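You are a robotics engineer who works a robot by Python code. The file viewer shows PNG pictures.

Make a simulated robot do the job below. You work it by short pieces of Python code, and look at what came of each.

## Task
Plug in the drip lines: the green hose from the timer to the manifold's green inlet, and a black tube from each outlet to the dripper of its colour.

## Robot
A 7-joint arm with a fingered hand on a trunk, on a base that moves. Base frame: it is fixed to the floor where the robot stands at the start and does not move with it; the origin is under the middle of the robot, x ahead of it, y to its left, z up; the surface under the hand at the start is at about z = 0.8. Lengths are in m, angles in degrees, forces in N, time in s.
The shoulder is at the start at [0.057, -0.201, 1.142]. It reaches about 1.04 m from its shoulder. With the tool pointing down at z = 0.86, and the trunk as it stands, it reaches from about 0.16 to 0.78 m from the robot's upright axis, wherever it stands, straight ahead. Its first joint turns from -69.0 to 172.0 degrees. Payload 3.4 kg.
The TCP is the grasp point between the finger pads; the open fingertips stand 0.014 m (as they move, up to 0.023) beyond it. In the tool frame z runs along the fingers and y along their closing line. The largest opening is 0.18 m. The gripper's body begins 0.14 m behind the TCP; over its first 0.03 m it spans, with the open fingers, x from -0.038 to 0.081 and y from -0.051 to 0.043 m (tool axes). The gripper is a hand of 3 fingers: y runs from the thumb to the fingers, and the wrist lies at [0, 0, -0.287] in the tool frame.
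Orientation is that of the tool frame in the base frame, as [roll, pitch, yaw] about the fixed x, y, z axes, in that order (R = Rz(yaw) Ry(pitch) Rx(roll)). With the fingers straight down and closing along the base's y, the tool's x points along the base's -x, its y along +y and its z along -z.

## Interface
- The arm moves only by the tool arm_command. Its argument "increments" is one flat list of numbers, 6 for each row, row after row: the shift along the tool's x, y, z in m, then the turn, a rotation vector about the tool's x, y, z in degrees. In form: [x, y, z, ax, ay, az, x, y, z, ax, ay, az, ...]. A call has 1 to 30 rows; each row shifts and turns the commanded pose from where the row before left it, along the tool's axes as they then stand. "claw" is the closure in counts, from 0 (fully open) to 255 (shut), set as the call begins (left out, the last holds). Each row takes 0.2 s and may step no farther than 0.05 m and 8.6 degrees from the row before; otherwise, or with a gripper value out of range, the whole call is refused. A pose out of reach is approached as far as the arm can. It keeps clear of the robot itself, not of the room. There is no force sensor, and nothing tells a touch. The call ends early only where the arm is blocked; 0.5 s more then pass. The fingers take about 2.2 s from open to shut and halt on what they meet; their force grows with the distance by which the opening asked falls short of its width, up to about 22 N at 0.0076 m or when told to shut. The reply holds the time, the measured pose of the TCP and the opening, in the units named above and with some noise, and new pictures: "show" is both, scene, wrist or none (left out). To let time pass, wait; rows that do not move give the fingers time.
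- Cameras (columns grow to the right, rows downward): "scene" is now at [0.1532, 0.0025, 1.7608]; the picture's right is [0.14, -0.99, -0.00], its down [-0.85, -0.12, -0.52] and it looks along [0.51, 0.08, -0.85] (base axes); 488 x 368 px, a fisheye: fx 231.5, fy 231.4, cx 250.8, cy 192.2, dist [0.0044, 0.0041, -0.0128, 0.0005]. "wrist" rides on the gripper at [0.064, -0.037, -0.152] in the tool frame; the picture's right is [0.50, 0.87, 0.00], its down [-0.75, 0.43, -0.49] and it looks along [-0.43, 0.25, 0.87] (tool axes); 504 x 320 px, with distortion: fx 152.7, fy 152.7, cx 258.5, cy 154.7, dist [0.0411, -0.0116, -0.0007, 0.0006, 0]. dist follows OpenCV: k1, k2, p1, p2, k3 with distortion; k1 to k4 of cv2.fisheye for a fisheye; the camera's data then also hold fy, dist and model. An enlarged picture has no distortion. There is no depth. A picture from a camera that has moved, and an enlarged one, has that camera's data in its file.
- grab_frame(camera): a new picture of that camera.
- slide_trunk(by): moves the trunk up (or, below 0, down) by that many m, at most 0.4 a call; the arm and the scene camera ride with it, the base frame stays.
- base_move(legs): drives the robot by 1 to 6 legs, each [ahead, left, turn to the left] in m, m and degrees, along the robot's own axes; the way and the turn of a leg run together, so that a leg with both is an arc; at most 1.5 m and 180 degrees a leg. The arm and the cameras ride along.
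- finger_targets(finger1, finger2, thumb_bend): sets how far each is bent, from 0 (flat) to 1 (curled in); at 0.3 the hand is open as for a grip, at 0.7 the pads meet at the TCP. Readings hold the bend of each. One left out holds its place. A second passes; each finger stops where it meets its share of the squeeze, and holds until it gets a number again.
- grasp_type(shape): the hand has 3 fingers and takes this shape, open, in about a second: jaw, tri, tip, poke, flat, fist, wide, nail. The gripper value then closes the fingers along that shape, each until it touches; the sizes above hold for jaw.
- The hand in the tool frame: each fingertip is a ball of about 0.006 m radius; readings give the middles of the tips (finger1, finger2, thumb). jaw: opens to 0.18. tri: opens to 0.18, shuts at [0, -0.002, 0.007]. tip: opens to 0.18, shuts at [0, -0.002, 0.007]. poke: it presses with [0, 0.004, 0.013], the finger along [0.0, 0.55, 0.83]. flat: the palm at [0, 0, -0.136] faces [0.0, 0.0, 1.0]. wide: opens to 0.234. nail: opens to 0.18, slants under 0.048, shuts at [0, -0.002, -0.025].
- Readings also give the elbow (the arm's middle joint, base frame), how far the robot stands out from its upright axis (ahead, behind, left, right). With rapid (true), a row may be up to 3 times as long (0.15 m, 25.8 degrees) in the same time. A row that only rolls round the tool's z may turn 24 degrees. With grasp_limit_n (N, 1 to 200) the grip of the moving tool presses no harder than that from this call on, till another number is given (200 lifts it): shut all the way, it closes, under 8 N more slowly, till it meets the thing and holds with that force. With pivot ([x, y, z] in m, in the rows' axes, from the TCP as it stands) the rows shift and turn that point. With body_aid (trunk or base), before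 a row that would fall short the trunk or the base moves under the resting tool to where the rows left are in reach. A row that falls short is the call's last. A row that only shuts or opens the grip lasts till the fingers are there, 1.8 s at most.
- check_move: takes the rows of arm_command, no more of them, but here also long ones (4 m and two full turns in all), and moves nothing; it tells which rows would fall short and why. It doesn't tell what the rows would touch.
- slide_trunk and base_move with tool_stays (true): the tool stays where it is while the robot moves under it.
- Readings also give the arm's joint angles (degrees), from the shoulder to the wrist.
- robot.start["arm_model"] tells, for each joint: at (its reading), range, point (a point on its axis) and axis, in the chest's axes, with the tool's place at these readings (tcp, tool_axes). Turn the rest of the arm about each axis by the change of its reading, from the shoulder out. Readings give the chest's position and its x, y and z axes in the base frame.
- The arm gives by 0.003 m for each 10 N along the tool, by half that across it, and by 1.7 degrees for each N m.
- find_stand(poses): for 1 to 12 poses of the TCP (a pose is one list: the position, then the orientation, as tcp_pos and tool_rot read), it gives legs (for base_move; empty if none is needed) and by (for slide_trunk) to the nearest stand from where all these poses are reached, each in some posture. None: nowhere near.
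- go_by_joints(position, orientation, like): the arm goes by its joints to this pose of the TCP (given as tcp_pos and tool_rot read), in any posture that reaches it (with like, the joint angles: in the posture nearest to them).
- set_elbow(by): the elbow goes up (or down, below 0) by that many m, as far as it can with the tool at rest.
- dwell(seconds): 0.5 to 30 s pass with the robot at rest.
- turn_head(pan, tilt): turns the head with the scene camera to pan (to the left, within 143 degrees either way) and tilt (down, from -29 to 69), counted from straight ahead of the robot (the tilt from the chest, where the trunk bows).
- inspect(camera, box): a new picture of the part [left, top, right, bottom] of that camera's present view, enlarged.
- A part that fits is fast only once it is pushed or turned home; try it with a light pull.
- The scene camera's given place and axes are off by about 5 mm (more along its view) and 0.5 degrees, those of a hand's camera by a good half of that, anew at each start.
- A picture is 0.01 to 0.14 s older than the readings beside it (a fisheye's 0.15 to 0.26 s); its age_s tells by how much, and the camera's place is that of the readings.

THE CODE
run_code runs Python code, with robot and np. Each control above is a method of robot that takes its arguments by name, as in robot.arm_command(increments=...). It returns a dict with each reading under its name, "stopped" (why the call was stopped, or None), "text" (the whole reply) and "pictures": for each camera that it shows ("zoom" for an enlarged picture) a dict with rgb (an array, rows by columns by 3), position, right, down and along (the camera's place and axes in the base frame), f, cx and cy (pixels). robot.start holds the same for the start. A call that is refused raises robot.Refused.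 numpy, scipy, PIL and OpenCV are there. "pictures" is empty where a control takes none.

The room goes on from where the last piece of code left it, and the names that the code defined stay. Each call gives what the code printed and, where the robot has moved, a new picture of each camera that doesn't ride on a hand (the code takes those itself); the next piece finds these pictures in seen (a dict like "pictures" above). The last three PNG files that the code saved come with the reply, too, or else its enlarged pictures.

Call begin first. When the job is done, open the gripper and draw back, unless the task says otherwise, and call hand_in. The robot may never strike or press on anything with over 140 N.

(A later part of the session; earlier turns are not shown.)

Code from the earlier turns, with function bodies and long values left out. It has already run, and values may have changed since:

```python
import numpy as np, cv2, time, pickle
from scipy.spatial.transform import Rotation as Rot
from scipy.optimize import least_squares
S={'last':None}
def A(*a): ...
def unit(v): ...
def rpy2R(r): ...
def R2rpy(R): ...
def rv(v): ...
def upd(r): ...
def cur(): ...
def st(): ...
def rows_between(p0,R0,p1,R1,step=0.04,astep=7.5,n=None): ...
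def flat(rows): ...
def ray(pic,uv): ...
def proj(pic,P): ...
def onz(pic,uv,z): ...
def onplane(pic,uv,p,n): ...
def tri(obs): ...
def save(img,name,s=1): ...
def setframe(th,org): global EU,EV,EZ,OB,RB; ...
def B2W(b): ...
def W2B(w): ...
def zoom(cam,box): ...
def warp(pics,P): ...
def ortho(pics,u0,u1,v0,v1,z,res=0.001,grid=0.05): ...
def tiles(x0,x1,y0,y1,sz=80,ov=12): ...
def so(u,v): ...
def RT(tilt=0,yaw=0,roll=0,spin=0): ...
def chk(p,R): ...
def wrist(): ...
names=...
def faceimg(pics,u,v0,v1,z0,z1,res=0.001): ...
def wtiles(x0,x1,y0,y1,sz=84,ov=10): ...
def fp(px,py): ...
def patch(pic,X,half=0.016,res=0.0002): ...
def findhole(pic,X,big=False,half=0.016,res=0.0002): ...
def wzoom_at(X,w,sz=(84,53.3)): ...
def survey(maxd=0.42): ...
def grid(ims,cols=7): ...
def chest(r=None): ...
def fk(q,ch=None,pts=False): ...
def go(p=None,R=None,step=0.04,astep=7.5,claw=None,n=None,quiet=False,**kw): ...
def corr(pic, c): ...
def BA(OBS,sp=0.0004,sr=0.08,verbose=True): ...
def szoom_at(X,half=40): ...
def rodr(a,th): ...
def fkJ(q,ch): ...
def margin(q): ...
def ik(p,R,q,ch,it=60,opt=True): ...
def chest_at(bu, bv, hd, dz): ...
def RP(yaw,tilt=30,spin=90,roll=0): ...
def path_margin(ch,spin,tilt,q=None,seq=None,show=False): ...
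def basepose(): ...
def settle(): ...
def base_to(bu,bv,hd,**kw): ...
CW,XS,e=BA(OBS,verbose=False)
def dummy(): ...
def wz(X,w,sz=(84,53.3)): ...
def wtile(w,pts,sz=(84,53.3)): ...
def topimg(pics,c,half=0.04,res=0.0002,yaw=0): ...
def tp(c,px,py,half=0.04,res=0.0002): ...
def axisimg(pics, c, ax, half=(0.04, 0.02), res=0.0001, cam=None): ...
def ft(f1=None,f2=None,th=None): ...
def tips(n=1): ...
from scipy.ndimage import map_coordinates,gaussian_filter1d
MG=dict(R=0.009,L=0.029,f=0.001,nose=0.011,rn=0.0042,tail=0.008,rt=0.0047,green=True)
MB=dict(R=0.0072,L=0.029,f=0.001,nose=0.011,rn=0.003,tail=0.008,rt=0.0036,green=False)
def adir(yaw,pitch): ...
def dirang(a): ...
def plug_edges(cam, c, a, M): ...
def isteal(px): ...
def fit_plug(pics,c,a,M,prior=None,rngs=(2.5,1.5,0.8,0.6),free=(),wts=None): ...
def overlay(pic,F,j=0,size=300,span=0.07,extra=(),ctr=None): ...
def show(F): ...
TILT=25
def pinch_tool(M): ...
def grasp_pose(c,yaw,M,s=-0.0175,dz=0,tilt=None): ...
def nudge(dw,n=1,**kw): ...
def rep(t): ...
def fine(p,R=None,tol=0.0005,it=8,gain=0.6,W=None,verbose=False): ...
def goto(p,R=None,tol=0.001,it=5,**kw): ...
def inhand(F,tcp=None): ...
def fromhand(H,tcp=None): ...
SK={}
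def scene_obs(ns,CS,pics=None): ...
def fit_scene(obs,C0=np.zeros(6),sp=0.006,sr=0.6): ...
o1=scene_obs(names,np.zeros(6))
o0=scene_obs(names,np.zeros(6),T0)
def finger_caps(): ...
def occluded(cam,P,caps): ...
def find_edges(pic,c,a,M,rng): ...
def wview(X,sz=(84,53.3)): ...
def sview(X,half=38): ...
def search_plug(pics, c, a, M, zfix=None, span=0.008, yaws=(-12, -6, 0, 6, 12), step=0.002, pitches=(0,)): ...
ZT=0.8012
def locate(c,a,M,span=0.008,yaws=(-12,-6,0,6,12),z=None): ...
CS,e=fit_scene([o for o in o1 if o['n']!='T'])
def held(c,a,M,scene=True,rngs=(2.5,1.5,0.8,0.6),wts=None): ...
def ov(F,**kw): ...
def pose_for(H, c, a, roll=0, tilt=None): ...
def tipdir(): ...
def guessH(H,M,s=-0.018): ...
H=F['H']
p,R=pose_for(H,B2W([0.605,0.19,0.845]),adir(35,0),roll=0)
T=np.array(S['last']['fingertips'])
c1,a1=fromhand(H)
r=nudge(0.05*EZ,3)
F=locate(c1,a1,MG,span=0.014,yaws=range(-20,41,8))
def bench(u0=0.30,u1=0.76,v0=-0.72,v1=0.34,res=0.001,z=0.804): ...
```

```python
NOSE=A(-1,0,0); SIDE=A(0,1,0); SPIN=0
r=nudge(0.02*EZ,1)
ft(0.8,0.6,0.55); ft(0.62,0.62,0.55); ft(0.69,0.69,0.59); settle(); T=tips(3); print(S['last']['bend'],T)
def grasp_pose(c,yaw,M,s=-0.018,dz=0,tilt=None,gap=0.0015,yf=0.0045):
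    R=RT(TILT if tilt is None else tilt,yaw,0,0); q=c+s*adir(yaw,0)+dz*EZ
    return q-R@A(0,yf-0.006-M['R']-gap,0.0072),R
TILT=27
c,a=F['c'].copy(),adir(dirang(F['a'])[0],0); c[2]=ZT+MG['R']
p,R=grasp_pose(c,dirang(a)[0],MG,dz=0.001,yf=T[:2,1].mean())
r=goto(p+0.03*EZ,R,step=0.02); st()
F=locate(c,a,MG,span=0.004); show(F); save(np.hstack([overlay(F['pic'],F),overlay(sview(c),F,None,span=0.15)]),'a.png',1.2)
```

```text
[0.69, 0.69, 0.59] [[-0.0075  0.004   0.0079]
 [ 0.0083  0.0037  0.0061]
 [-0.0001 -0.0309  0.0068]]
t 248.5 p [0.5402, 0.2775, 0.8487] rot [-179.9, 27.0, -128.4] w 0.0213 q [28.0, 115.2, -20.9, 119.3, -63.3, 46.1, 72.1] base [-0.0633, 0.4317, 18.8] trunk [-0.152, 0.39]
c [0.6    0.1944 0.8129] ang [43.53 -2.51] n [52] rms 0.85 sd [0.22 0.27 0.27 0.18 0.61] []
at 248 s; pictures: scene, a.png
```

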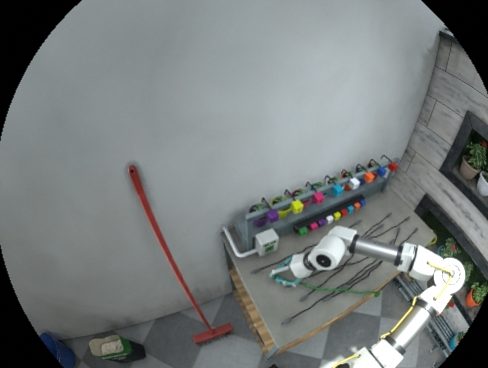

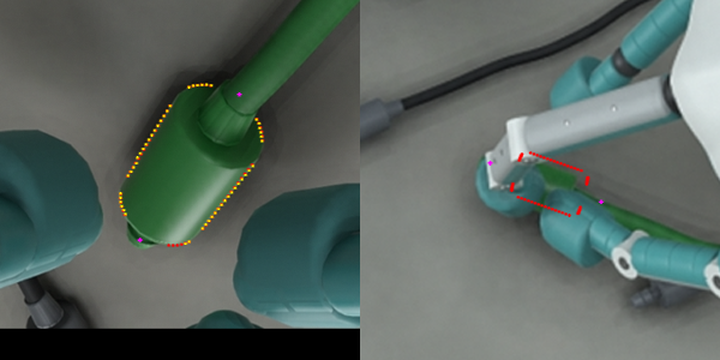

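```python
c,a=B2W([0.601,0.1950,ZT+MG['R']+0.0005]),adir(43.2,0)
p,R=grasp_pose(c,dirang(a)[0],MG,dz=0.001,yf=0.0039)
r=goto(p+0.008*EZ,R,step=0.012); r=goto(p,R,tol=0.0007,step=0.004); print(W2B(cur()[0]-p))
ft(None,None,0.70); settle(); print(S['last']['bend'],tips(2))
F=held(c+0.0015*np.cross(EZ,a),a,MG,scene=False); show(F); im=ov(F); H=F['H']; print(H)
r=nudge(0.035*EZ,5); settle(); print(S['last']['bend'],tips(2))
c1,a1=fromhand(H); F=held(c1,a1,MG,scene=False); show(F); print(W2B(c1),dirang(a1),F['H']); im+=ov(F)
im.append(overlay(sview(c1),F,None,span=0.12))
save(np.hstack(im),'a.png',1.3)
```

```text
[ 0.0012 -0.0004  0.0004]
[0.69, 0.69, 0.67] [[-0.008   0.0059  0.0065]
 [ 0.0078  0.0055  0.0069]
 [-0.0002 -0.0217  0.0109]]
c [0.5914 0.1867 0.8132] ang [ 49.96 -25.12] n [35] rms 0.98 sd [0.37 0.54 0.43 0.26 0.45] []
(array([-0.0044, -0.0119,  0.0086]), array([-0.6071,  0.1061,  0.7875]))
[0.69, 0.69, 0.67] [[-0.0074  0.0047  0.0077]
 [ 0.0073  0.0052  0.0067]
 [-0.0002 -0.0217  0.0109]]
c [0.5887 0.1865 0.848 ] ang [ 52.09 -28.59] n [35] rms 1.06 sd [0.44 0.63 0.5  0.29 0.49] []
[0.5902 0.1871 0.848 ] (np.float64(49.962214936351565), np.float64(-25.219961822214035)) (array([-0.003 , -0.0113,  0.008 ]), array([-0.5558,  0.1352,  0.8203]))
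at 258 s; pictures: scene, a.png
```

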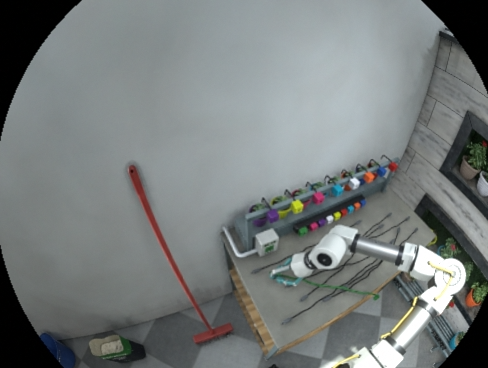

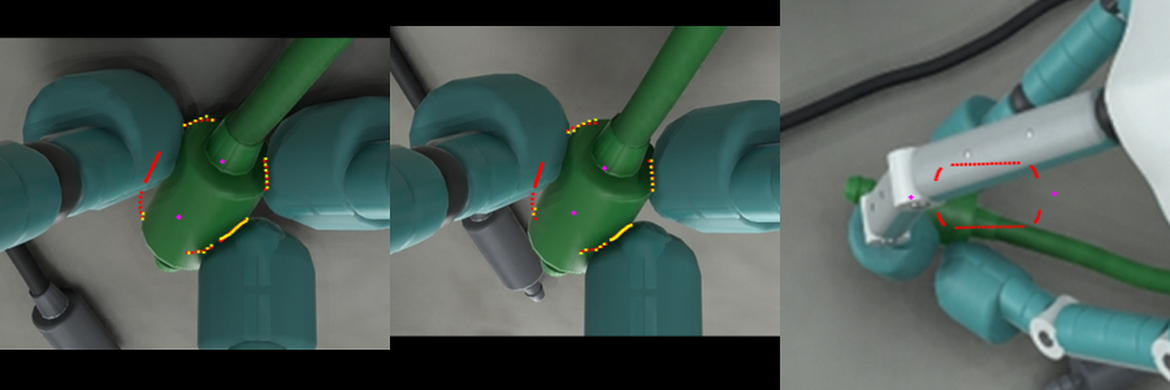

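```python
lib5=r'''
MG.update(rn=0.0041,rtip=0.0031,nose=0.0118,rt0=0.0047,rt1=0.004,tail=0.008)
MB.update(rn=0.003,rtip=0.0022,nose=0.011,rt0=0.0038,rt1=0.0032,tail=0.008,L=0.028)
def plug_edges(cam,c,a,M):
    R,L,f=M['R'],M['L'],M['f']; d=cam-c; dp=d-(d@a)*a; D=np.linalg.norm(dp); e1=dp/D; e2=np.cross(a,e1)
    P=[];N=[];K=[]
    def sides(ss,rs,k):
        ss=np.array(ss,float); rs=np.broadcast_to(rs,ss.shape)
        for sg in(1,-1):
            n=(rs/D)[:,None]*e1+sg*np.sqrt(1-(rs/D)**2)[:,None]*e2
            P.append(c+ss[:,None]*a+rs[:,None]*n);N.append(n);K.append(np.full(len(ss),k))
    def rim(s,o,r,f,phs,k):
        q0=c+s*a; side=-1 if (cam-q0)@a*o>0 else 1; ph=np.radians(phs)
        rad=side*np.cos(ph)[:,None]*e1+np.sin(ph)[:,None]*e2; q=q0+(r-f)*rad; n=np.cross(np.cross(a,rad),q-cam); n/=np.linalg.norm(n,axis=1)[:,None]
        n*=np.sign(n@a*o)[:,None]; P.append(q+f*n);N.append(n);K.append(np.full(len(ph),k))
    sides(np.linspace(-L+0.002,-0.002,16),R,0)
    ph=[-78,-70,-62,-54,-46,-38,38,46,54,62,70,78]
    rim(-f,1,R,f,ph,1); rim(-L+f,-1,R,f,ph,1)
    sides(np.linspace(0.002,0.008,5),M['rn'],2)
    rim(M['nose']-0.0008,1,M['rtip'],0.0008,[-70,-45,-20,0,20,45,70],3)
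    sides(-L-np.linspace(0.2,0.9,5)*M['tail'],M['rt0']+np.linspace(0.2,0.9,5)*(M['rt1']-M['rt0']),4)
    return np.vstack(P),np.vstack(N),np.concatenate(K)
def self_hidden(cam,P,K,c,a,M):
    # hidden behind the body, or drawn over it
    d=cam-P; d/=np.linalg.norm(d,axis=1)[:,None]; m=np.zeros(len(P),bool)
    for t in np.linspace(-0.02,0.02,41):
        q=P+t*d-c; s=q@a; r=np.linalg.norm(q-s[:,None]*a,axis=1)
        m|=(K>=2)&(s<0.0006)&(s>-M['L']-0.0006)&(r<M['R']+0.0006)
    return m
def isplug(px,M):
    if M['green']: return (px[...,1]>1.2*px[...,2])&(px[...,1]>1.2*px[...,0])
    return (~isteal(px))&(px[...,2]>=1.0*px[...,1])&(px.max(-1)<1.4*px.min(-1)+4)&(px.max(-1)>28)
def find_edges(pic,c,a,M,rng):
    P,N,K=plug_edges(pic['position'],c,a,M); uv=proj(pic,P); nn=proj(pic,P+N*0.001)-uv; sc=np.linalg.norm(nn,axis=1); nn/=sc[:,None]
    hid=self_hidden(pic['position'],P,K,c,a,M)
    if 'img' not in pic: pic['img']=pic['rgb'].astype(np.float32)
    img=pic['img']; H,W=img.shape[:2]; tt=np.stack([-nn[:,1],nn[:,0]],1)
    h=0.1; ts=np.arange(-rng-2.0,rng+2.0+1e-6,h); out=[]; ar=np.arange(len(ts))
    for i in range(len(P)):
        if hid[i]: continue
        pts=uv[i]+ts[:,None,None]*sc[i]*nn[i]+A(-0.5,0,0.5)[None,:,None]*sc[i]*tt[i]*(1 if K[i]==0 else 0.5)
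        if pts.min()<1 or pts[...,0].max()>W-2 or pts[...,1].max()>H-2: continue
        pr=cv2.remap(img,pts[...,0].astype(np.float32),pts[...,1].astype(np.float32),cv2.INTER_LINEAR).mean(1)
        sg=max(1.5,0.7/sc[i]/h)
        g=gaussian_filter1d(pr,sg,axis=0,order=1); m=np.linalg.norm(g,axis=1)
        ps=gaussian_filter1d(pr,sg,axis=0); k=int(max(0.6,2.0/sc[i])/h)
        ins=ps[np.clip(ar-k,0,len(ts)-1)]; outs=ps[np.clip(ar+k,0,len(ts)-1)]
        ok=isplug(ins,M)
        w=m*ok*(np.abs(ts)<=rng)*np.exp(-0.5*(ts/rng)**2); w[1:-1]*=(m[1:-1]>=m[:-2])&(m[1:-1]>=m[2:])
        j=int(np.argmax(w))
        if w[j]<=0 or m[j]/h<8: continue
        dj=0.5*(m[j-1]-m[j+1])/(m[j-1]-2*m[j]+m[j+1]-1e-9)
        one=bool(isteal(outs[j]) or isteal(ps[min(j+int(1.6*k),len(ts)-1)]))
        out.append((i,uv[i]+(ts[j]+dj*h)*sc[i]*nn[i],nn[i],sc[i],one,K[i]))
    return out
def fit_plug(pics,c,a,M,prior=None,rngs=(2.5,1.5,0.8,0.6),free=(),wts=None):
    M=dict(M); y0,p0=dirang(a); x=np.concatenate([W2B(c)*1000,[y0,p0],[M[k]*1000 for k in free]])
    def un(x):
        MM=dict(M); MM.update({k:x[5+i]/1000 for i,k in enumerate(free)}); return B2W(x[:3]/1000),adir(x[3],x[4]),MM
    xi=x.copy()
    for rng in rngs:
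        c,a,MM=un(x); E=[find_edges(p,c,a,MM,rng) for p in pics]
        EA=[[np.array([e[k] for e in ee]) for k in range(6)] for ee in E]
        def res(x):
            c,a,MM=un(x); o=[np.zeros(0)]
            for j,(p,e) in enumerate(zip(pics,EA)):
                if not len(e[0]): continue
                uv=proj(p,plug_edges(p['position'],c,a,MM)[0])
                d=((uv[e[0]]-e[1])*e[2]).sum(1)/e[3]; d=np.where(e[4]&(d>0),d*0.03,d)
                o.append(d/(0.06+0.25/e[3]+0.08*(e[5]>=2))*(1 if wts is None else wts[j]))
            o=np.concatenate(o); o=np.sign(o)*np.sqrt(np.log1p((o/(rng*2))**2))*rng*2
            return np.concatenate([o,prior(c,a) if prior else [],(x-xi)/20])
        s=least_squares(res,x,diff_step=None); x=s.x
    c,a,MM=un(x); ne=sum(len(e) for e in E)
    sd=np.sqrt(np.diag(np.linalg.inv(s.jac.T@s.jac)))
    return dict(c=c,a=a,M=MM,E=E,n=[sum(not q[4] for q in e) for e in E],rms=float(np.sqrt((s.fun[:ne]**2).mean())) if ne else 9,sd=sd,x=x,pics=pics)
def overlay(pic,F,j=0,size=300,span=0.07,extra=(),ctr=None):
    c,a,M=F['c'],F['a'],F['M']; m=c-0.01*a if ctr is None else ctr; u0=proj(pic,m); sc=pic['f']/((m-pic['position'])@pic['along']); k=size/(span*sc)
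    T=np.array([[k,0,size/2-k*u0[0]],[0,k,size/2-k*u0[1]]]); img=cv2.warpAffine(pic['rgb'],T,(size,size),flags=cv2.INTER_CUBIC)
    img=(255*(img/255.)**0.8).astype(np.uint8)
    def dot(uv,col,r=1):
        q=T@A(uv[0],uv[1],1); cv2.circle(img,(int(round(q[0]*8)),int(round(q[1]*8))),int(r*8),col,-1,cv2.LINE_AA,3)
    for uv in proj(pic,plug_edges(pic['position'],c,a,M)[0]): dot(uv,(255,0,0),0.7)
    if 'E' in F and j is not None:
        for e in F['E'][j]:
            if not e[4]: dot(e[1],(255,255,0),0.6)
    for s in(M['nose'],-M['L']-M['tail']): dot(proj(pic,c+s*a),(255,0,255),1.3)
    for X in extra: dot(proj(pic,X),(0,255,255),1.3)
    return img
def grip_prior(H0,M,sa=0.002,sang=6):
    p,R=cur(); T=np.array(S['last']['fingertips']); y0=(T[0,1]+T[1,1]+2*T[2,1])/4; z0=(T[0,2]+T[1,2]+2*T[2,2])/4
    def pr(c,a):
        ct=R.T@(c-p); at=R.T@a; q=ct-at*ct[0]/at[0]
        return [(q[1]-y0)/0.0008,(q[2]-z0)/0.002,np.degrees(at[1])/2.0,(ct-H0[0])@H0[1]/sa,np.degrees(np.linalg.norm(at-H0[1]))/sang]
    return pr
def held(H0,M,scene=True,rngs=(2.0,1.2,0.8,0.6),sa=0.002,sang=6,pics=None):
    c,a=fromhand(H0); m=c-0.008*a
    if pics is None: pics=[wview(m)]+([sview(m,30)] if scene else [])
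    F=fit_plug(pics,c,a,M,rngs=rngs,prior=grip_prior(H0,M,sa,sang)); F['H']=inhand(F); return F
def nomH(M,tilt,s=-0.018,y=None,z=0.008):
    a=A(-np.cos(np.radians(tilt)),0,np.sin(np.radians(tilt))); T=np.array(S['last']['fingertips'])
    y=(T[0,1]+T[1,1]+2*T[2,1])/4 if y is None else y
    return A(0,y,z)-s*a,a
def showH(H): print('H',(H[0]*1000).round(1),'yaw %.1f tilt %.1f'%(np.degrees(np.arcsin(H[1][1])),np.degrees(np.arctan2(H[1][2],-H[1][0]))))
def pose_for(H,c,a,roll=0,tilt=None):
    y,pt=dirang(a); R0=RT(TILT if tilt is None else tilt,y,roll,0); a0=R0@H[1]; w=np.cross(a0,a); s=np.linalg.norm(w)
    R=Rot.from_rotvec(w/max(s,1e-9)*np.arctan2(s,a0@a)).as_matrix()@R0
    return c-R@H[0],R
'''
open('lib5.py','w').write(lib5); exec(lib5)
H0=nomH(MG,27); showH(H0)
F=held(H0,MG,scene=False); show(F); showH(F['H']); im=ov(F)
F2=held(F['H'],MG); show(F2); showH(F2['H']); im+=ov(F2)
save(np.hstack(im),'a.png',1.4)
```

```text
H [-16.   -8.4  16.2] yaw 0.0 tilt 27.0
c [0.5984 0.2008 0.8437] ang [48.78 -0.74] n [23] rms 0.70 sd [0.39 0.45 0.45 0.4  0.53] []
H [-16.1  -7.5  19.4] yaw 5.5 tilt 27.7
c [0.5994 0.2024 0.8412] ang [48.83  0.63] n [24, 28] rms 0.90 sd [0.06 0.06 0.12 0.18 0.34] []
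H [-16.6  -7.1  22.5] yaw 5.6 tilt 26.4
at 258 s; pictures: a.png
```

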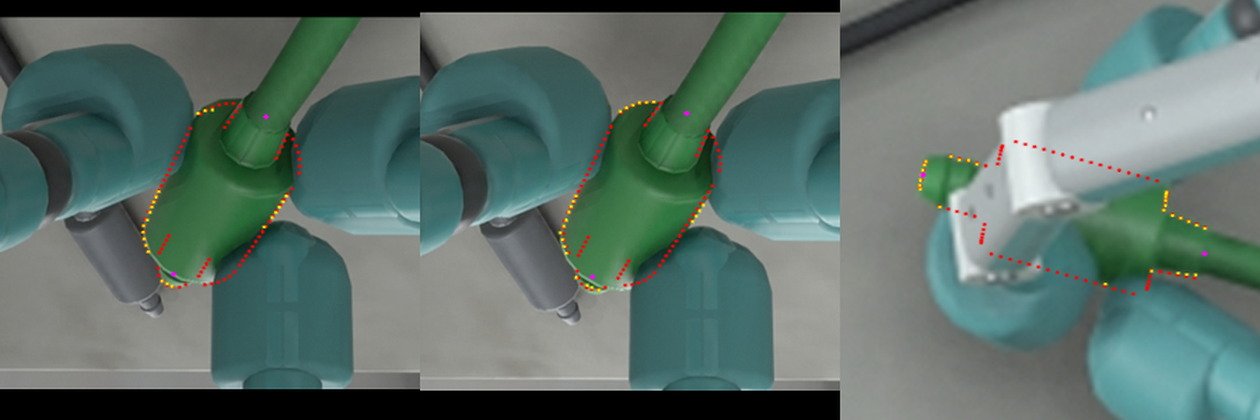

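```python
lib6=r'''
def cam_holes(cam,ns,C0,thr=0.8,half=0.009,extra=()):
    s=robot.grab_frame(camera=cam)['pictures'][cam]; sc_=corr(s,C0); zs=list(extra); out=[]
    for n in ns:
        z=None
        for zz in zs:
            H,W=zz['rgb'].shape[:2]; uv=proj(corr(zz,C0),SK[n])
            if 60<uv[0]<W-60 and 60<uv[1]<H-60: z=zz
        if z is None:
            z=rawzoom(cam,sc_,SK[n])
            if z is None: continue
            zs.append(z)
        zc=corr(z,C0); Q,sc,img=findhole(zc,SK[n],n in 'TG',half=half+0.008)
        if sc>thr: out.append(dict(n=n,pic={k:v for k,v in z.items() if k!='rgb'},uv=proj(zc,Q),sc=sc,Q=Q))
    return out
def rawzoom(cam,s,X):
    if cam=='wrist': return wzoom_at(X,s)
    uv=proj(s,X)
    if not(20<uv[0]<468 and 20<uv[1]<348): return None
    x=np.clip(uv[0]-38,0,488-76); y=np.clip(uv[1]-38,0,368-76); return zoom('scene',[x,y,x+76,y+76])
def fit_cam(obs,C0,sp,sr,target=None):
    def res(c):
        o=[(proj(corr(q['pic'],c),SK[q['n']])-q['uv'])/q['pic']['f']*np.linalg.norm(SK[q['n']]-q['pic']['position'])/(0.0001 if q['n']==target else 0.0003) for q in obs]
        return np.concatenate(o+[(c[:3]-C0[:3])/sp,(c[3:]-C0[3:])/sr])
    s=least_squares(res,C0.copy(),loss='soft_l1',f_scale=1.5,x_scale=A(.001,.001,.001,.1,.1,.1)); return s.x,s.fun[:-6].reshape(-1,2)
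def near(n,k): return sorted(names,key=lambda m:np.linalg.norm(SK[m]-SK[n]))[:k]
USED=set()
def measure(n,H0,M,scene=True,k=7,sa=0.002,sang=6,verbose=True,rngs=(2.0,1.2,0.8,0.6)):
    c,a=fromhand(H0); m=c-0.006*a; ns=[q for q in near(n,18) if q not in USED][:k]
    w=robot.grab_frame(camera='wrist')['pictures']['wrist']; zw=rawzoom('wrist',corr(w,CW),m)
    ow=cam_holes('wrist',ns,CW,extra=[zw]); cw,ew=fit_cam(ow,CW,0.0012,0.12,n) if ow else (CW,None)
    pw0=corr(zw,CW); pw=corr(zw,cw)
    # shift that the holes give to the hand's place
    d=pw['position']+(np.stack([pw['right'],pw['down'],pw['along']],1)@np.stack([pw0['right'],pw0['down'],pw0['along']]))@(c-pw0['position'])-c
    pics=[pw]; os_=[]
    if scene:
        s=robot.grab_frame(camera='scene')['pictures']['scene']; zs=rawzoom('scene',corr(s,CS),m)
        os_=cam_holes('scene',ns,CS,0.75,extra=[zs]); cs,es=fit_cam(os_,CS,0.002,0.1,n); pics.append(corr(zs,cs))
    p,R=cur(); gp=grip_prior(H0,M,sa,sang)
    F=fit_plug(pics,c+d,a,M,rngs=rngs,prior=lambda cc,aa:gp(cc-d,aa)); F['d']=d; F['H']=(R.T@(F['c']-d-p),R.T@F['a'])
    F['tip']=RB.T@(F['c']+M['nose']*F['a']-SK[n]); F['ow']=ow; F['os']=os_
    if verbose:
        print('holes w',[q['n'] for q in ow],'s',len(os_),'res',None if ew is None else np.abs(ew).max().round(1),'shift',(RB.T@d*1000).round(1))
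        print('tip-hole mm',(F['tip']*1000).round(1),'ang',np.round(dirang(F['a']),1),'n',F['n'],'rms %.2f'%F['rms'],end=' '); showH(F['H'])
    return F
'''
open('lib6.py','w').write(lib6); exec(lib6)
H=F['H']
r=nudge(0.01*EZ)
p,R=pose_for(H,SK['T']-0.06*EU+0.005*EZ,EU); chk(p,R)
r=go(p,R,step=0.02,astep=3); st(); settle(); print(tips(2))
F=measure('T',H,MG)
for q in F['ow']+F['os']: print(q['n'],round(q['sc'],2),(W2B(q['Q']-SK[q['n']])*1000).round(1))
save(np.hstack(ov(F,span=0.09,extra=[SK['T']])+[overlay(F['pics'][1],F,None,span=0.25)]),'a.png',1.4)
```

```text
every row is in reach
t 262.7 p [0.5851, 0.265, 0.8577] rot [179.9, 27.6, -176.5] w 0.0125 q [8.3, 137.3, -5.6, 121.1, -78.3, 37.1, 144.1] base [-0.0632, 0.4318, 18.8] trunk [-0.152, 0.39]
[[-0.0074  0.0047  0.0077]
 [ 0.0073  0.0052  0.0067]
 [-0.0002 -0.0217  0.0109]]
holes w ['Mpink'] s 4 res 0.1 shift [-0.3  0.2 -0.9]
tip-hole mm [-47.8   1.3   3.4] ang [2.  2.6] n [30, 0] rms 0.79 H [-16.4  -7.4  20.8] yaw 7.2 tilt 25.0
Mpink 0.9 [-0.   0.1  1.2]
T 0.92 [-0.  -0.4 -0.3]
Dpurple 0.97 [-0.   0.1  0.6]
Dyellow 0.92 [-0.   0.3  0.4]
Dpink 0.94 [-0.   0.1  0.3]
at 264 s; pictures: scene, a.png
```

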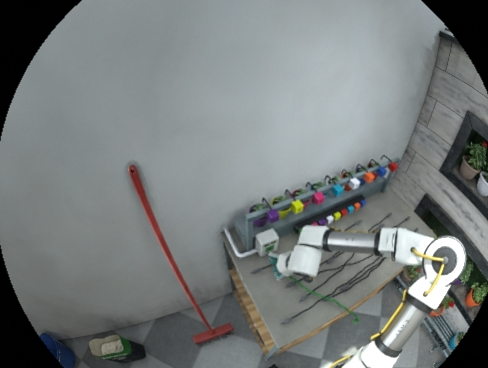

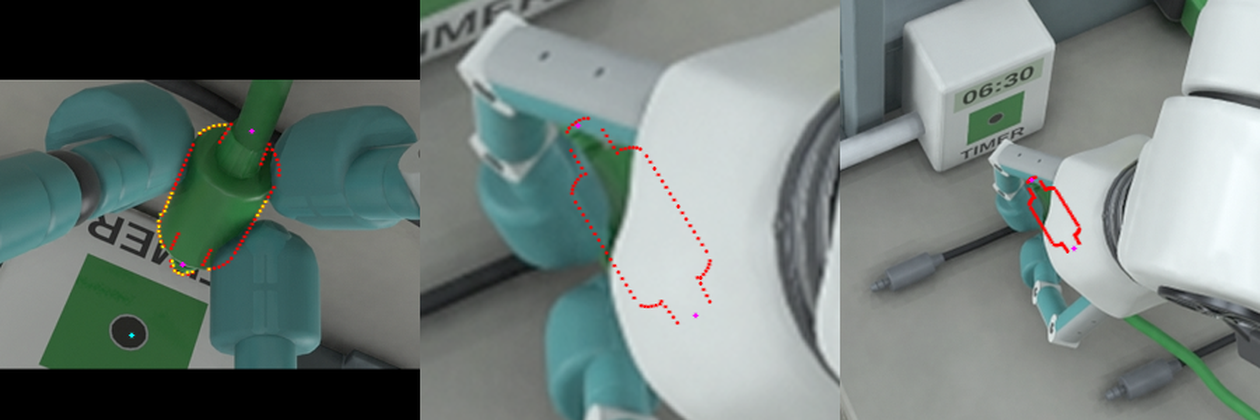

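```python
import inspect as _i
def findhole(pic,X,big=False,half=0.016,res=0.0002):
    img,P=patch(pic,X,half,res); g=img.astype(np.float32).max(2)
    r0=(0.0044 if big else 0.0033)/res
    n=int(r0*1.9); yy,xx=np.mgrid[-n:n+1,-n:n+1]; rr=np.hypot(xx,yy)
    t=np.clip((rr-r0)/3+0.5,0,1).astype(np.float32)
    m=cv2.matchTemplate(g,t,cv2.TM_CCOEFF_NORMED); _,sc,_,loc=cv2.minMaxLoc(m)
    x,y=loc
    if not(0<x<m.shape[1]-1 and 0<y<m.shape[0]-1): return None,0,img
    dx=0.5*(m[y,x-1]-m[y,x+1])/(m[y,x-1]-2*m[y,x]+m[y,x+1]); dy=0.5*(m[y-1,x]-m[y+1,x])/(m[y-1,x]-2*m[y,x]+m[y+1,x])
    cx,cy=x+dx+n,y+dy+n
    Q=P[0,0]+cx*(P[0,1]-P[0,0])+cy*(P[1,0]-P[0,0])
    img=img.copy(); cv2.circle(img,(int(round(cx)),int(round(cy))),1,(255,255,255),-1)
    return Q,sc,img
def triT():
    ow=cam_holes('wrist',near('T',8),CW); os_=cam_holes('scene',near('T',9),CS)
    print([(q['n'],round(q['sc'],2),(W2B(q['Q']-SK[q['n']])*1000).round(1)[1:].tolist()) for q in ow])
    cw,_=fit_cam([q for q in ow if q['n']!='T'],CW,0.0012,0.12); cs,_=fit_cam([q for q in os_ if q['n']!='T'],CS,0.002,0.1)
    ob=[(corr(q['pic'],cw),q['uv']) for q in ow if q['n']=='T']+[(corr(q['pic'],cs),q['uv']) for q in os_ if q['n']=='T']
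    if len(ob)==2: X,e=tri(ob); print('T',W2B(X),e)
    return ob
ob1=triT()
H=F['H']
p,R=pose_for(H,SK['T']-0.035*EU+0.01*EZ,EU); r=goto(p,R,step=0.01,astep=3)
ob2=triT()
ob0=[(corr(o['pic'],fit_scene([o for o in o1 if o['n']!='T'])[0]),o['uv']) for o in o1 if o['n']=='T']+[(corr(o['pic'],fit_scene([o for o in o0 if o['n']!='T'])[0]),o['uv']) for o in o0 if o['n']=='T']
X,e=tri(ob0+ob1+ob2); print(W2B(X),np.round(e,4))
F=measure('T',H,MG,scene=False)
save(np.hstack(ov(F,span=0.07,extra=[SK['T']],size=400)),'a.png',1.2)
```

```text
[('T', 0.89, [-1.4, 0.5]), ('G', 0.89, [-0.5, 1.1]), ('Mpink', 0.96, [0.1, 1.2])]
T [0.702  0.1612 0.8421] [np.float64(0.00021379007083692088), np.float64(0.00021379007083687624)]
[('T', 0.84, [-0.2, -0.4]), ('G', 0.88, [-0.4, 0.5]), ('Mpink', 0.95, [0.1, 0.6])]
[0.7021 0.1614 0.842 ] [0.0002 0.0002 0.     0.0004 0.0009]
holes w ['T', 'G', 'Mpink'] s 0 res 1.0 shift [0.1 0.4 0.2]
tip-hole mm [-24.5   1.5  10.5] ang [ 1.  -0.6] n [21] rms 1.09 H [-15.6  -6.1  19.3] yaw 8.1 tilt 25.7
at 268 s; pictures: scene, a.png
```

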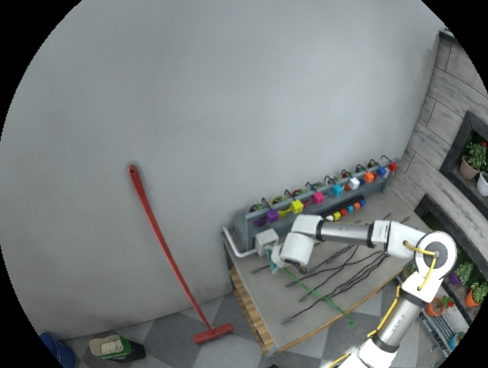

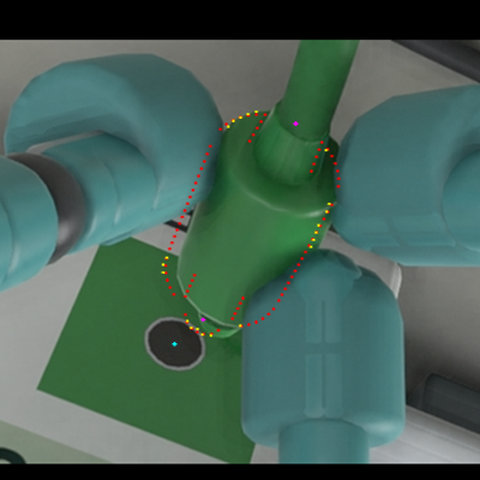

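```python
SK['T']=B2W([0.7021,0.1613,0.8421])
c1,a1=fromhand(H); z=F['pics'][0]
Fh=dict(c=c1+F['d'],a=a1,M=MG)
save(np.hstack([overlay(z,Fh,None,size=600,span=0.06,extra=[SK['T']])]),'a.png')
```

```text
at 268 s; pictures: a.png
```

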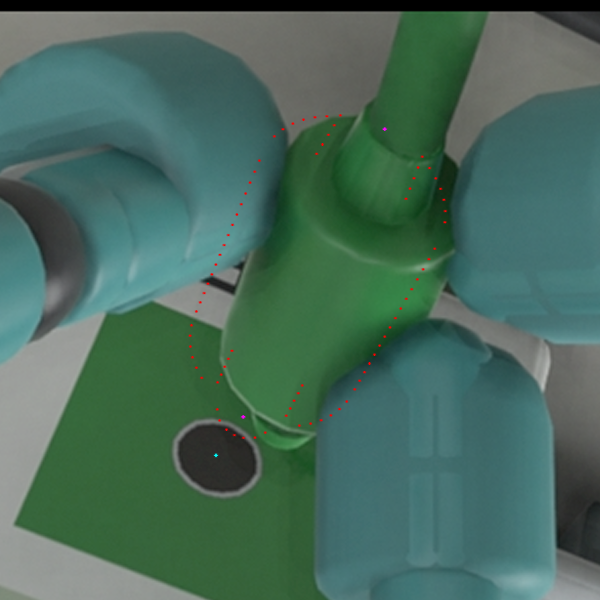

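```python
for i in range(3):
    r=upd(robot.dwell(seconds=3)); print(r['bend'],r['fingertips'],r['width'])
w=wrist(); z2=wz(c1-0.006*a1,w)
save(np.hstack([overlay(z,Fh,None,size=400,span=0.07),overlay(z2,dict(c=fromhand(H)[0],a=fromhand(H)[1],M=MG),None,size=400,span=0.07)]),'a.png')
```

```text
[0.69, 0.7, 0.67] [[0.0093, 0.0028, 0.0066], [-0.0055, 0.0025, 0.0055], [0.0002, -0.0217, 0.0109]] 0.0123
[0.69, 0.7, 0.67] [[0.0093, 0.0028, 0.0066], [-0.0055, 0.0025, 0.0055], [0.0002, -0.0217, 0.0109]] 0.0123
[0.69, 0.7, 0.67] [[0.0093, 0.0028, 0.0066], [-0.0055, 0.0025, 0.0055], [0.0002, -0.0217, 0.0109]] 0.0123
at 280 s; pictures: scene, a.png
```

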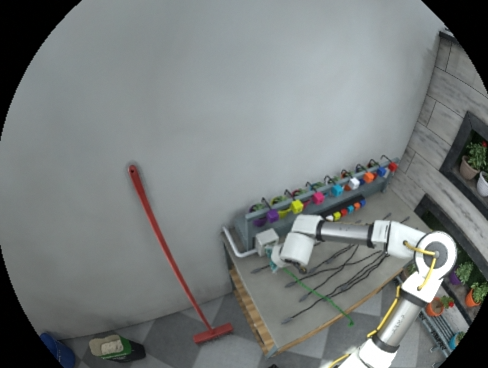

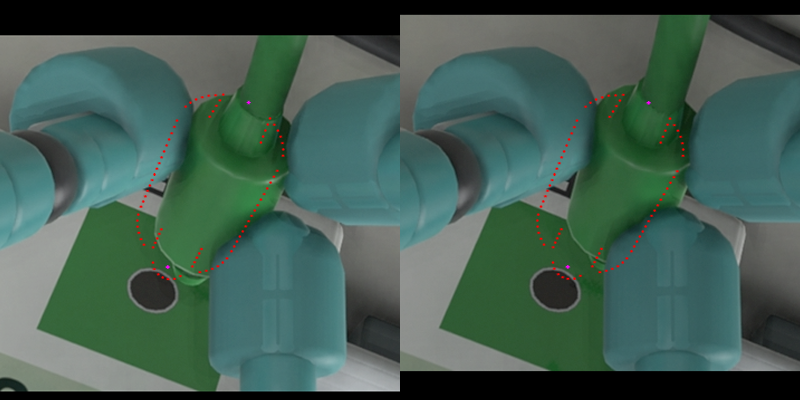

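```python
r=go(cur()[0]-0.03*EU)
p,R=grasp_pose(B2W([0.615,0.20,0.835]),48,MG,gap=0); r=go(p,R,step=0.03,astep=7)
print(tips(1)); z=wview(cur()[0]+0.01*cur()[1][:,2]); im=[cv2.resize(z['rgb'],None,fx=0.8,fy=0.8)]
r=nudge(-0.017*EZ,3)
ft(None,None,0.57)
r=nudge(0.05*EZ,3); settle()
F=locate(B2W([0.615,0.20,0.81]),adir(55,0),MG,span=0.016,yaws=range(-24,41,8)); show(F)
save(np.hstack([im[0],overlay(F['pic'],F,size=im[0].shape[0])]),'a.png')
```

```text
[[-0.0093  0.0028  0.0066]
 [ 0.0068  0.0022  0.0055]
 [-0.0002 -0.0217  0.0109]]
c [0.6148 0.187  0.8106] ang [25.15 -2.23] n [67] rms 0.68 sd [0.12 0.17 0.25 0.22 0.45] []
at 287 s; pictures: scene, a.png
```

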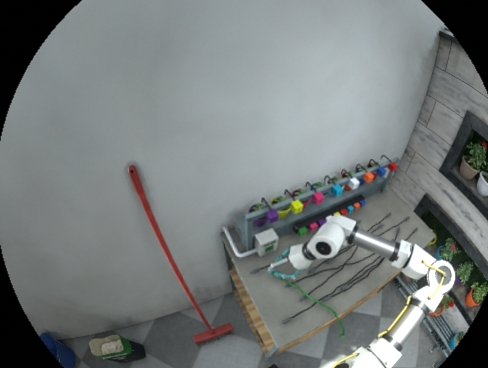

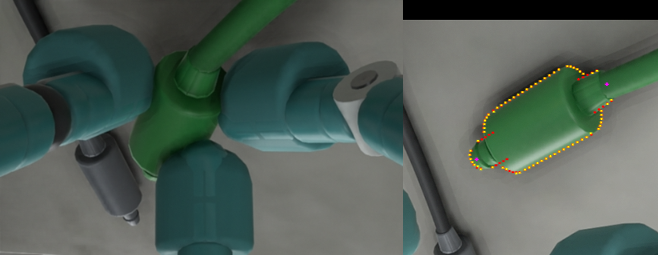

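```python
Fg=F
ft(0.69,0.69,0.64)
R=RT(0,30); r=goto(B2W([0.575,0.265,0.86]),R); r=goto(B2W([0.575,0.265,0.821]),R,step=0.015); st()
T=np.array(S['last']['fingertips']); print(T)
for i in range(9):
    r=nudge(-0.0012*EZ); p,R1=cur(); T=np.array(r['fingertips']); print(i,round(p[2],4),((T@R1.T+p)[:,2]-0.006).round(4),r['tool_rot'],r['stopped'])
r=nudge(0.04*EZ,2); dummy()
```

```text
t 296.8 p [0.5278, 0.3504, 0.8209] rot [179.9, -0.1, -141.4] w 0.0105 q [-16.1, 135.5, 19.3, 108.2, -56.9, 61.7, 100.6] base [-0.0633, 0.4317, 18.8] trunk [-0.152, 0.39]
[[ 0.0065  0.0045  0.0074]
 [-0.0076  0.0044  0.0084]
 [-0.0002 -0.0208  0.0069]]
0 0.8198 [0.8064 0.8054 0.8069] [179.9, -0.1, -141.4] None
1 0.8171 [0.8037 0.8027 0.8042] [179.9, 0.0, -141.4] None
2 0.8168 [0.8034 0.8024 0.8039] [179.9, 0.0, -141.4] None
3 0.8153 [0.8019 0.8009 0.8024] [179.9, -0.1, -141.4] None
4 0.8148 [0.8014 0.8022 0.8019] [179.9, 0.0, -141.4] None
5 0.8152 [0.802  0.8028 0.8022] [179.8, 0.0, -141.4] None
6 0.815 [0.8018 0.8023 0.8021] [179.9, -0.1, -141.4] None
7 0.8129 [0.8008 0.8003 0.8008] [179.9, 0.0, -141.4] None
8 0.8147 [0.8009 0.8007 0.8012] [179.9, -0.1, -141.4] None
at 304 s; pictures: scene, d.png
```

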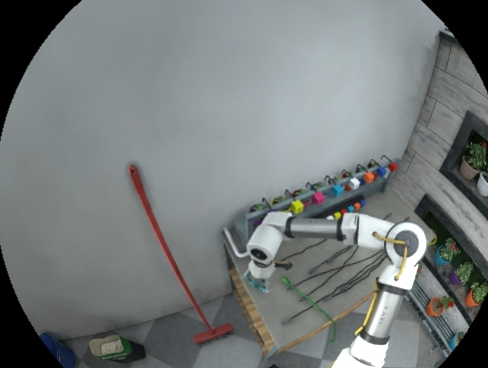

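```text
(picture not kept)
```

```python
ZT=0.8018
ft(0.62,0.62,0.58)
r=go(B2W([0.60,0.20,0.87]),RT(20,0)); r=go(B2W([0.655,0.165,0.86]),RT(25,0)); settle(); st()
w=wrist(); uv=proj(corr(w,CW),SK['T']); box=[uv[0]-42,uv[1]-26.6,uv[0]+42,uv[1]+26.6]
z0=corr(zoom('wrist',box),CW); p0,R0=cur(); cmd=np.zeros(3)
def seen_shift():
    z=dict(z0); z['rgb']=zoom('wrist',box)['rgb']; Q,sc,_=findhole(z,SK['T'],True,0.02); return Q
Q0=seen_shift()
for d in [EV]*4+[-EV]*4+[EZ]*3+[-EZ]*3+[0.4*EV]*3:
    r=upd(robot.arm_command(increments=[float(x) for x in R0.T@(0.001*d)]+[0,0,0])); cmd+=0.001*d
    Q=seen_shift(); print((RB.T@cmd*1000).round(1),'read',(RB.T@(cur()[0]-p0)*1000).round(1),'cam',(RB.T@(Q0-Q)*1000).round(1)[1:],r['time'])
dummy()
```

```text
t 308.4 p [0.6183, 0.264, 0.8609] rot [-179.7, 25.1, -171.0] w 0.037 q [3.9, 127.2, 2.8, 112.8, -76.9, 47.3, 131.4] base [-0.0633, 0.4318, 18.8] trunk [-0.152, 0.39]
[-0.  1.  0.] read [ 0.6  0.6 -1.1] cam [ 0.3 -0. ] 308.9
[-0.  2.  0.] read [ 2.   1.1 -1.7] cam [ 0.8 -0.1] 309.4
[0. 3. 0.] read [ 2.4  1.8 -2.3] cam [ 1.6 -0.5] 310.0
[-0.  4.  0.] read [ 2.9  3.  -2.4] cam [ 2.1 -0.8] 310.5
[0. 3. 0.] read [ 1.6  1.1 -1.6] cam [ 0.7 -0.1] 311.0
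[0. 2. 0.] read [ 1.6  1.1 -1.6] cam [ 0.8 -0.3] 311.3
[0. 1. 0.] read [ 3.2 -0.4 -0.3] cam [-1.1  0.9] 311.9
[0. 0. 0.] read [ 3.3 -0.3 -0.4] cam [-1.1  0.9] 312.2
[0. 0. 1.] read [ 3.5 -1.  -0.8] cam [-1.7  0.6] 312.6
[0. 0. 2.] read [ 2.8 -1.4 -0.1] cam [-1.1  2.7] 313.4
[0. 0. 3.] read [ 3.  -1.9 -0.6] cam [-1.7  2.4] 313.8
[0. 0. 2.] read [ 2.3 -2.1 -1.3] cam [-2.1  2. ] 314.4
[0. 0. 1.] read [ 2.3 -2.1 -1.3] cam [-2.1  2. ] 314.8
[0. 0. 0.] read [ 2.4 -2.6 -2.2] cam [-2.5 -0.2] 315.4
[0.  0.4 0. ] read [ 2.5 -2.4 -2.1] cam [-2.4 -0.4] 315.7
[0.  0.8 0. ] read [ 3.  -0.9 -2.5] cam [-1.4 -0. ] 316.3
[0.  1.2 0. ] read [ 2.9 -0.9 -2.5] cam [-1.1 -0.2] 316.5
at 317 s; pictures: scene, d.png
```

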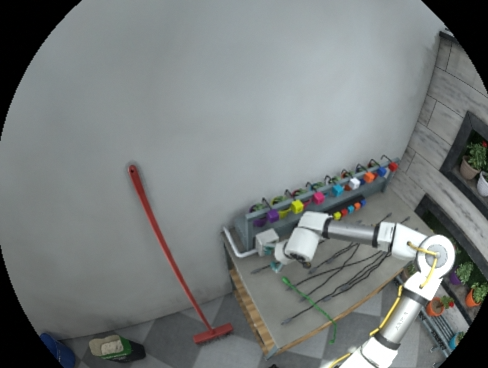

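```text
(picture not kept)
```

```python
def limit(n): return upd(robot.arm_command(increments=[0]*6,grasp_limit_n=n))
def pick(F,M,tilt,s=-0.018,dz=0.0003,lim=10,open_th=None,fb=0.69,verbose=True):
    c=F['c'].copy(); c[2]=ZT+M['R']; yaw=dirang(F['a'])[0]
    ft(fb,fb,open_th or (0.59 if M['green'] else 0.615)); T=np.array(S['last']['fingertips'])
    yf=0.0041
    p,R=grasp_pose(c,yaw,M,s=s,dz=dz,tilt=tilt,yf=yf)
    r=goto(p+0.02*EZ,R,step=0.03,tol=0.0015,it=2)
    F=locate(c,adir(yaw,0),M,span=0.003,yaws=(-4,0,4))
    if verbose: show(F)
    c=F['c'].copy(); c[2]=ZT+M['R']; yaw=dirang(F['a'])[0]
    p,R=grasp_pose(c,yaw,M,s=s,dz=dz,tilt=tilt,yf=yf)
    r=goto(p+0.004*EZ,R,step=0.008,tol=0.001,it=3); r=goto(p,R,tol=0.0006,step=0.004,it=6,grasp_limit_n=lim)
    e=R.T@(cur()[0]-p)
    if verbose: print('pick err tool mm',(e*1000).round(1),'dz',round((cur()[0]-p)[2]*1000,1))
    ft(None,None,0.70)
    if verbose: print(S['last']['bend'],S['last']['fingertips'],S['last']['time'])
    return F
r=go(B2W([0.60,0.19,0.86]),RT(27,20))
Fp=pick(Fg,MG,27)
H0=nomH(MG,27); F=held(H0,MG,scene=False); show(F); showH(F['H']); im=ov(F); H=F['H']
r=nudge(0.035*EZ,2)
p,R=pose_for(H,SK['T']-0.06*EU+0.005*EZ,EU); r=go(p,R,step=0.02,astep=6); st(); print(S['last']['fingertips'])
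F=measure('T',H,MG,scene=False); im+=ov(F,extra=[SK['T']])
save(np.hstack(im),'a.png',1.5)
```

```text
c [0.6118 0.184  0.8109] ang [21.15  0.  ] n [0] rms 9.00 sd [20. 20.  1. 20.  1.] []
pick err tool mm [ 0.6  0.5 -0.1] dz -0.2
[0.69, 0.69, 0.67] [[0.0076, 0.0047, 0.0076], [-0.0078, 0.0054, 0.0067], [0.0009, -0.0156, 0.008]] 326.5
c [0.6086 0.1911 0.8109] ang [20.88 -0.01] n [0] rms 9.00 sd [1.89 1.19 2.53 1.99 5.72] []
H [-16.2  -5.3  15.8] yaw -0.0 tilt 27.0
t 328.7 p [0.5882, 0.2603, 0.8548] rot [-179.9, 27.1, -171.0] w 0.0 q [10.4, 124.4, -1.0, 119.8, -83.5, 47.9, 137.2] base [-0.0632, 0.4318, 18.8] trunk [-0.152, 0.39]
[[0.0076, 0.0047, 0.0076], [-0.0078, 0.0054, 0.0067], [0.0001, -0.0071, 0.0072]]
holes w ['T', 'G', 'Mpink'] s 0 res 0.6 shift [-0.2  1.7 -0.4]
tip-hole mm [-47.6   5.9   5.9] ang [0.1 0.1] n [0] rms 9.00 H [-16.4  -1.   15.5] yaw -0.0 tilt 27.0
at 329 s; pictures: scene, a.png
```

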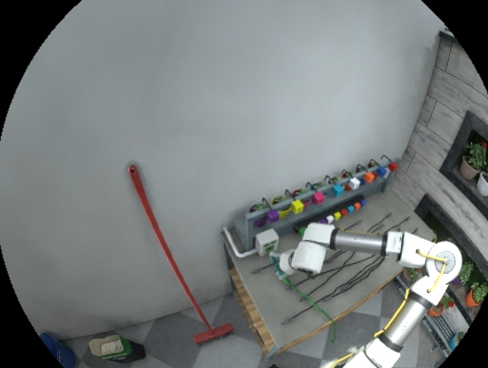

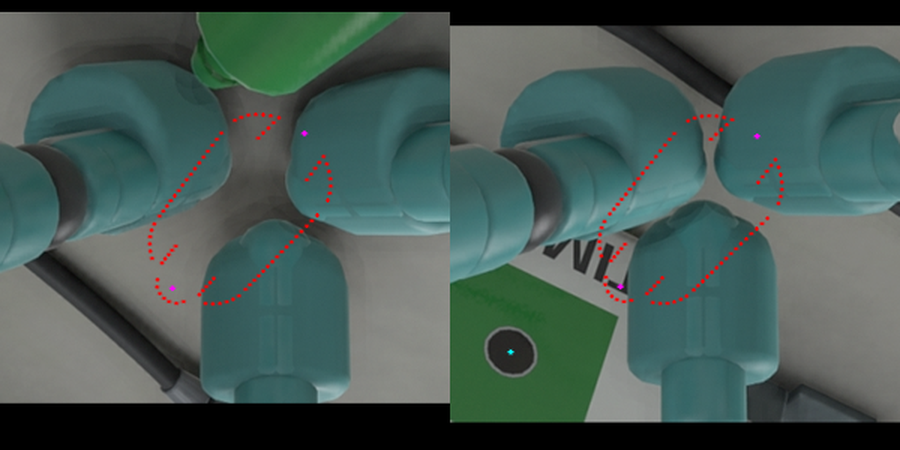

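```python
w=wrist(); c=B2W([0.572,0.168,ZT+MG['R']]); z=wz(c,w,(130,82))
F=locate(c,adir(20,0),MG,span=0.02,yaws=range(-16,17,8),z=z); show(F)
s=corr(szoom_at(B2W([0.42,0.1,0.8]),62),CS)
print(robot.grab_frame(camera='wrist')['text'])
save(np.hstack([overlay(z,F,size=488,span=0.12),s['rgb']]),'a.png')
```

```text
c [0.5691 0.1612 0.8113] ang [11.29 -5.14] n [61] rms 1.11 sd [0.15 0.09 0.27 0.23 0.77] []
taken
at 329 s; pictures: a.png
```

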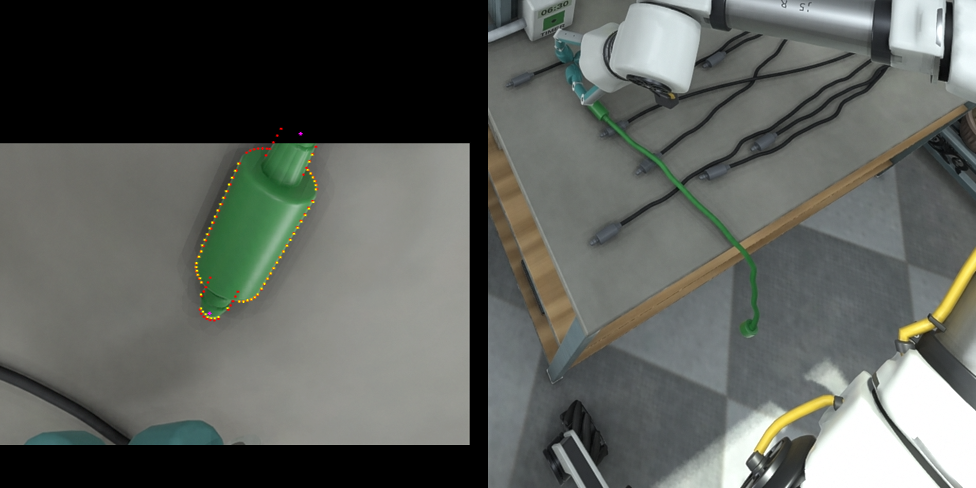

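```python
def pick(F,M,tilt,s=-0.018,dz=0.0003,lim=10,open_th=None,fb=0.69,verbose=True,span=0.005,close=0.70):
    c=F['c'].copy(); c[2]=ZT+M['R']; yaw=dirang(F['a'])[0]
    ft(fb,fb,open_th or (0.59 if M['green'] else 0.615)); yf=0.0041
    p,R=grasp_pose(c,yaw,M,s=s,dz=dz,tilt=tilt,yf=yf)
    r=goto(p+0.022*EZ,R,step=0.03,tol=0.003,it=1)
    if not r['ok']: return None
    F=locate(c,adir(yaw,0),M,span=span,yaws=(-6,-3,0,3,6))
    if verbose: show(F)
    S['Fpick']=F
    if F['n'][0]<28: print('plug not found well'); return None
    c=F['c'].copy(); c[2]=ZT+M['R']; yaw=dirang(F['a'])[0]
    p,R=grasp_pose(c,yaw,M,s=s,dz=dz,tilt=tilt,yf=yf)
    r=goto(p+0.005*EZ,R,step=0.01,tol=0.001,it=2); r=goto(p,R,tol=0.0007,step=0.005,it=5,grasp_limit_n=lim)
    e=R.T@(cur()[0]-p)
    if verbose: print('pick err tool mm',(e*1000).round(1),'dz',round((cur()[0]-p)[2]*1000,1))
    ft(None,None,close)
    if verbose: print(S['last']['bend'],S['last']['fingertips'],S['last']['time'])
    return F
Fp=pick(F,MG,27,s=-0.017,dz=0.001)
im=[overlay(S['Fpick']['pic'],S['Fpick'])]
if Fp is not None:
    H0=nomH(MG,29,s=-0.017); F=held(H0,MG,scene=False); show(F); showH(F['H']); im+=ov(F); H=F['H']
    if F['n'][0]>12:
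        r=nudge(0.035*EZ+0.02*EU,2)
        p,R=pose_for(H,SK['T']-0.06*EU+0.005*EZ,EU); r=go(p,R,step=0.02,astep=6); st(); print(S['last']['fingertips'])
        F=measure('T',H,MG,scene=False); im+=ov(F,extra=[SK['T']])
save(np.hstack(im),'a.png',1.4)
```

```text
c [0.567  0.1612 0.8119] ang [11.56 -6.75] n [59] rms 0.97 sd [0.3  0.12 0.25 0.16 0.39] []
pick err tool mm [-0.3  0.6  0.1] dz 0.1
[0.69, 0.69, 0.68] [[0.0068, 0.0044, 0.0081], [-0.0078, 0.0054, 0.0067], [0.0001, -0.0133, 0.0081]] 338.8
c [0.5659 0.1699 0.8111] ang [11.68 -2.01] n [0] rms 9.00 sd [1.96 1.06 2.43 1.99 5.73] []
H [-15.   -4.2  16.1] yaw -0.0 tilt 29.0
at 339 s; pictures: scene, a.png
```

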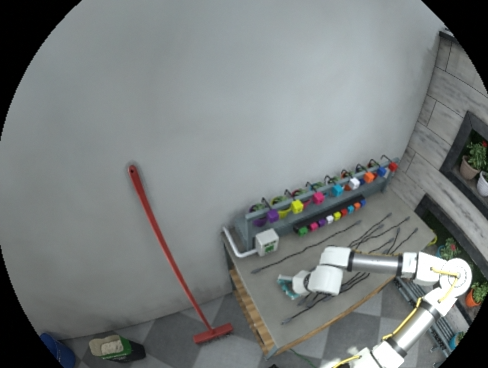

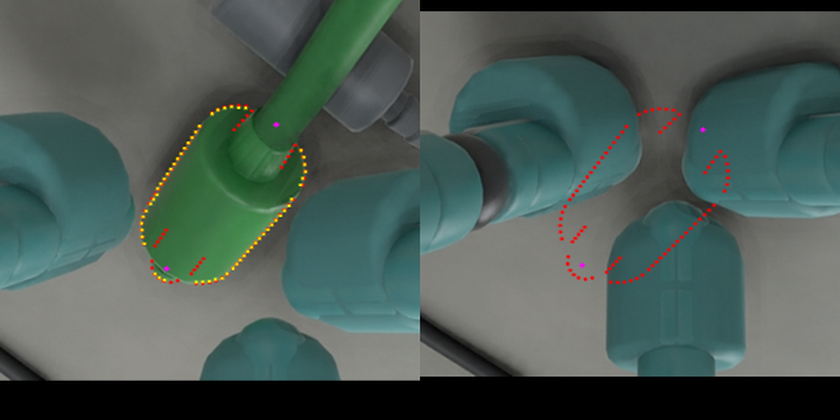

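```python
r=nudge(0.1*EZ,3)
r=upd(robot.turn_head(pan=-45,tilt=66))
s=r['pictures']['scene']; uv=proj(s,B2W([0.27,0.1,0.0])); print(uv)
z=corr(zoom('scene',[uv[0]-70,uv[1]-70,uv[0]+70,uv[1]+70]),CS); save(z['rgb'],'a.png',1.6)
```

```text
[288.9421 259.704 ]
at 341 s; pictures: scene, a.png
```

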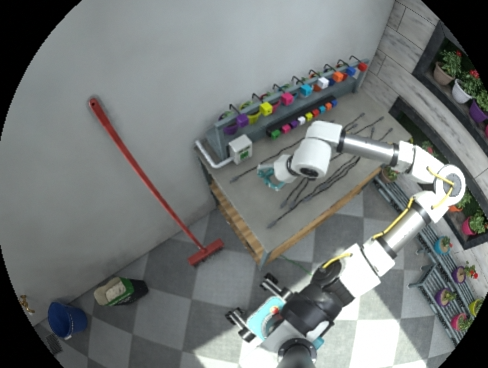

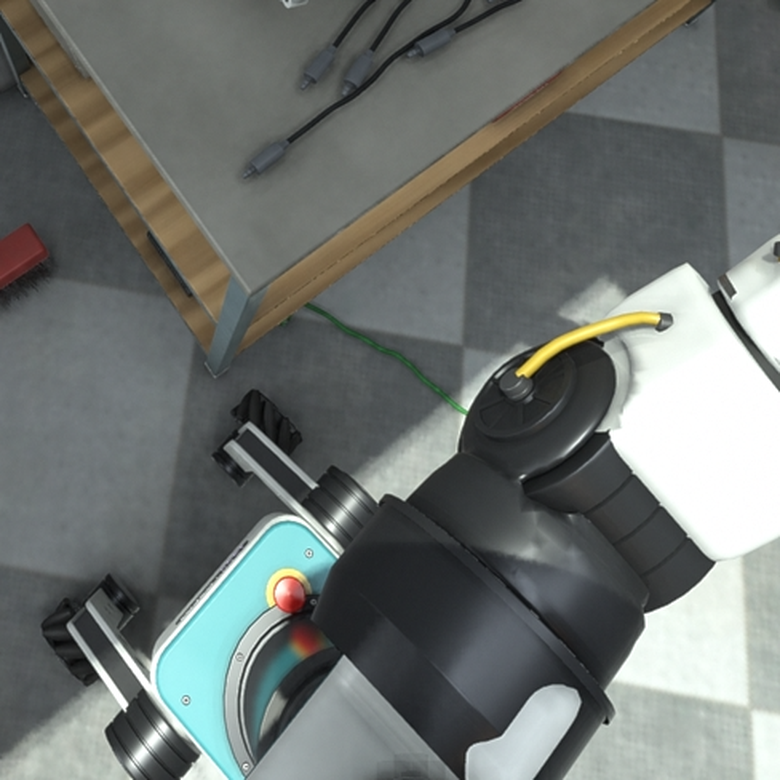

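```python
r=upd(robot.grasp_type(shape='jaw'))
p=B2W([0.30,-0.12,0.98]); R=RT(-10,-20); chk(p,R)
r=go(p,R); st(); print(W2B(r['elbow']))
w=corr(wrist(),CW); save(w['rgb'],'a.png',2)
```

```text
every row is in reach
t 344.6 p [0.3116, -0.0753, 0.9782] rot [179.7, -9.8, 168.9] w 0.1802 q [63.8, 138.9, -52.9, 97.4, -59.3, 101.6, 89.4] base [-0.0634, 0.4317, 18.8] trunk [-0.152, 0.39]
[-0.0074 -0.043   1.2378]
at 345 s; pictures: scene, a.png
```

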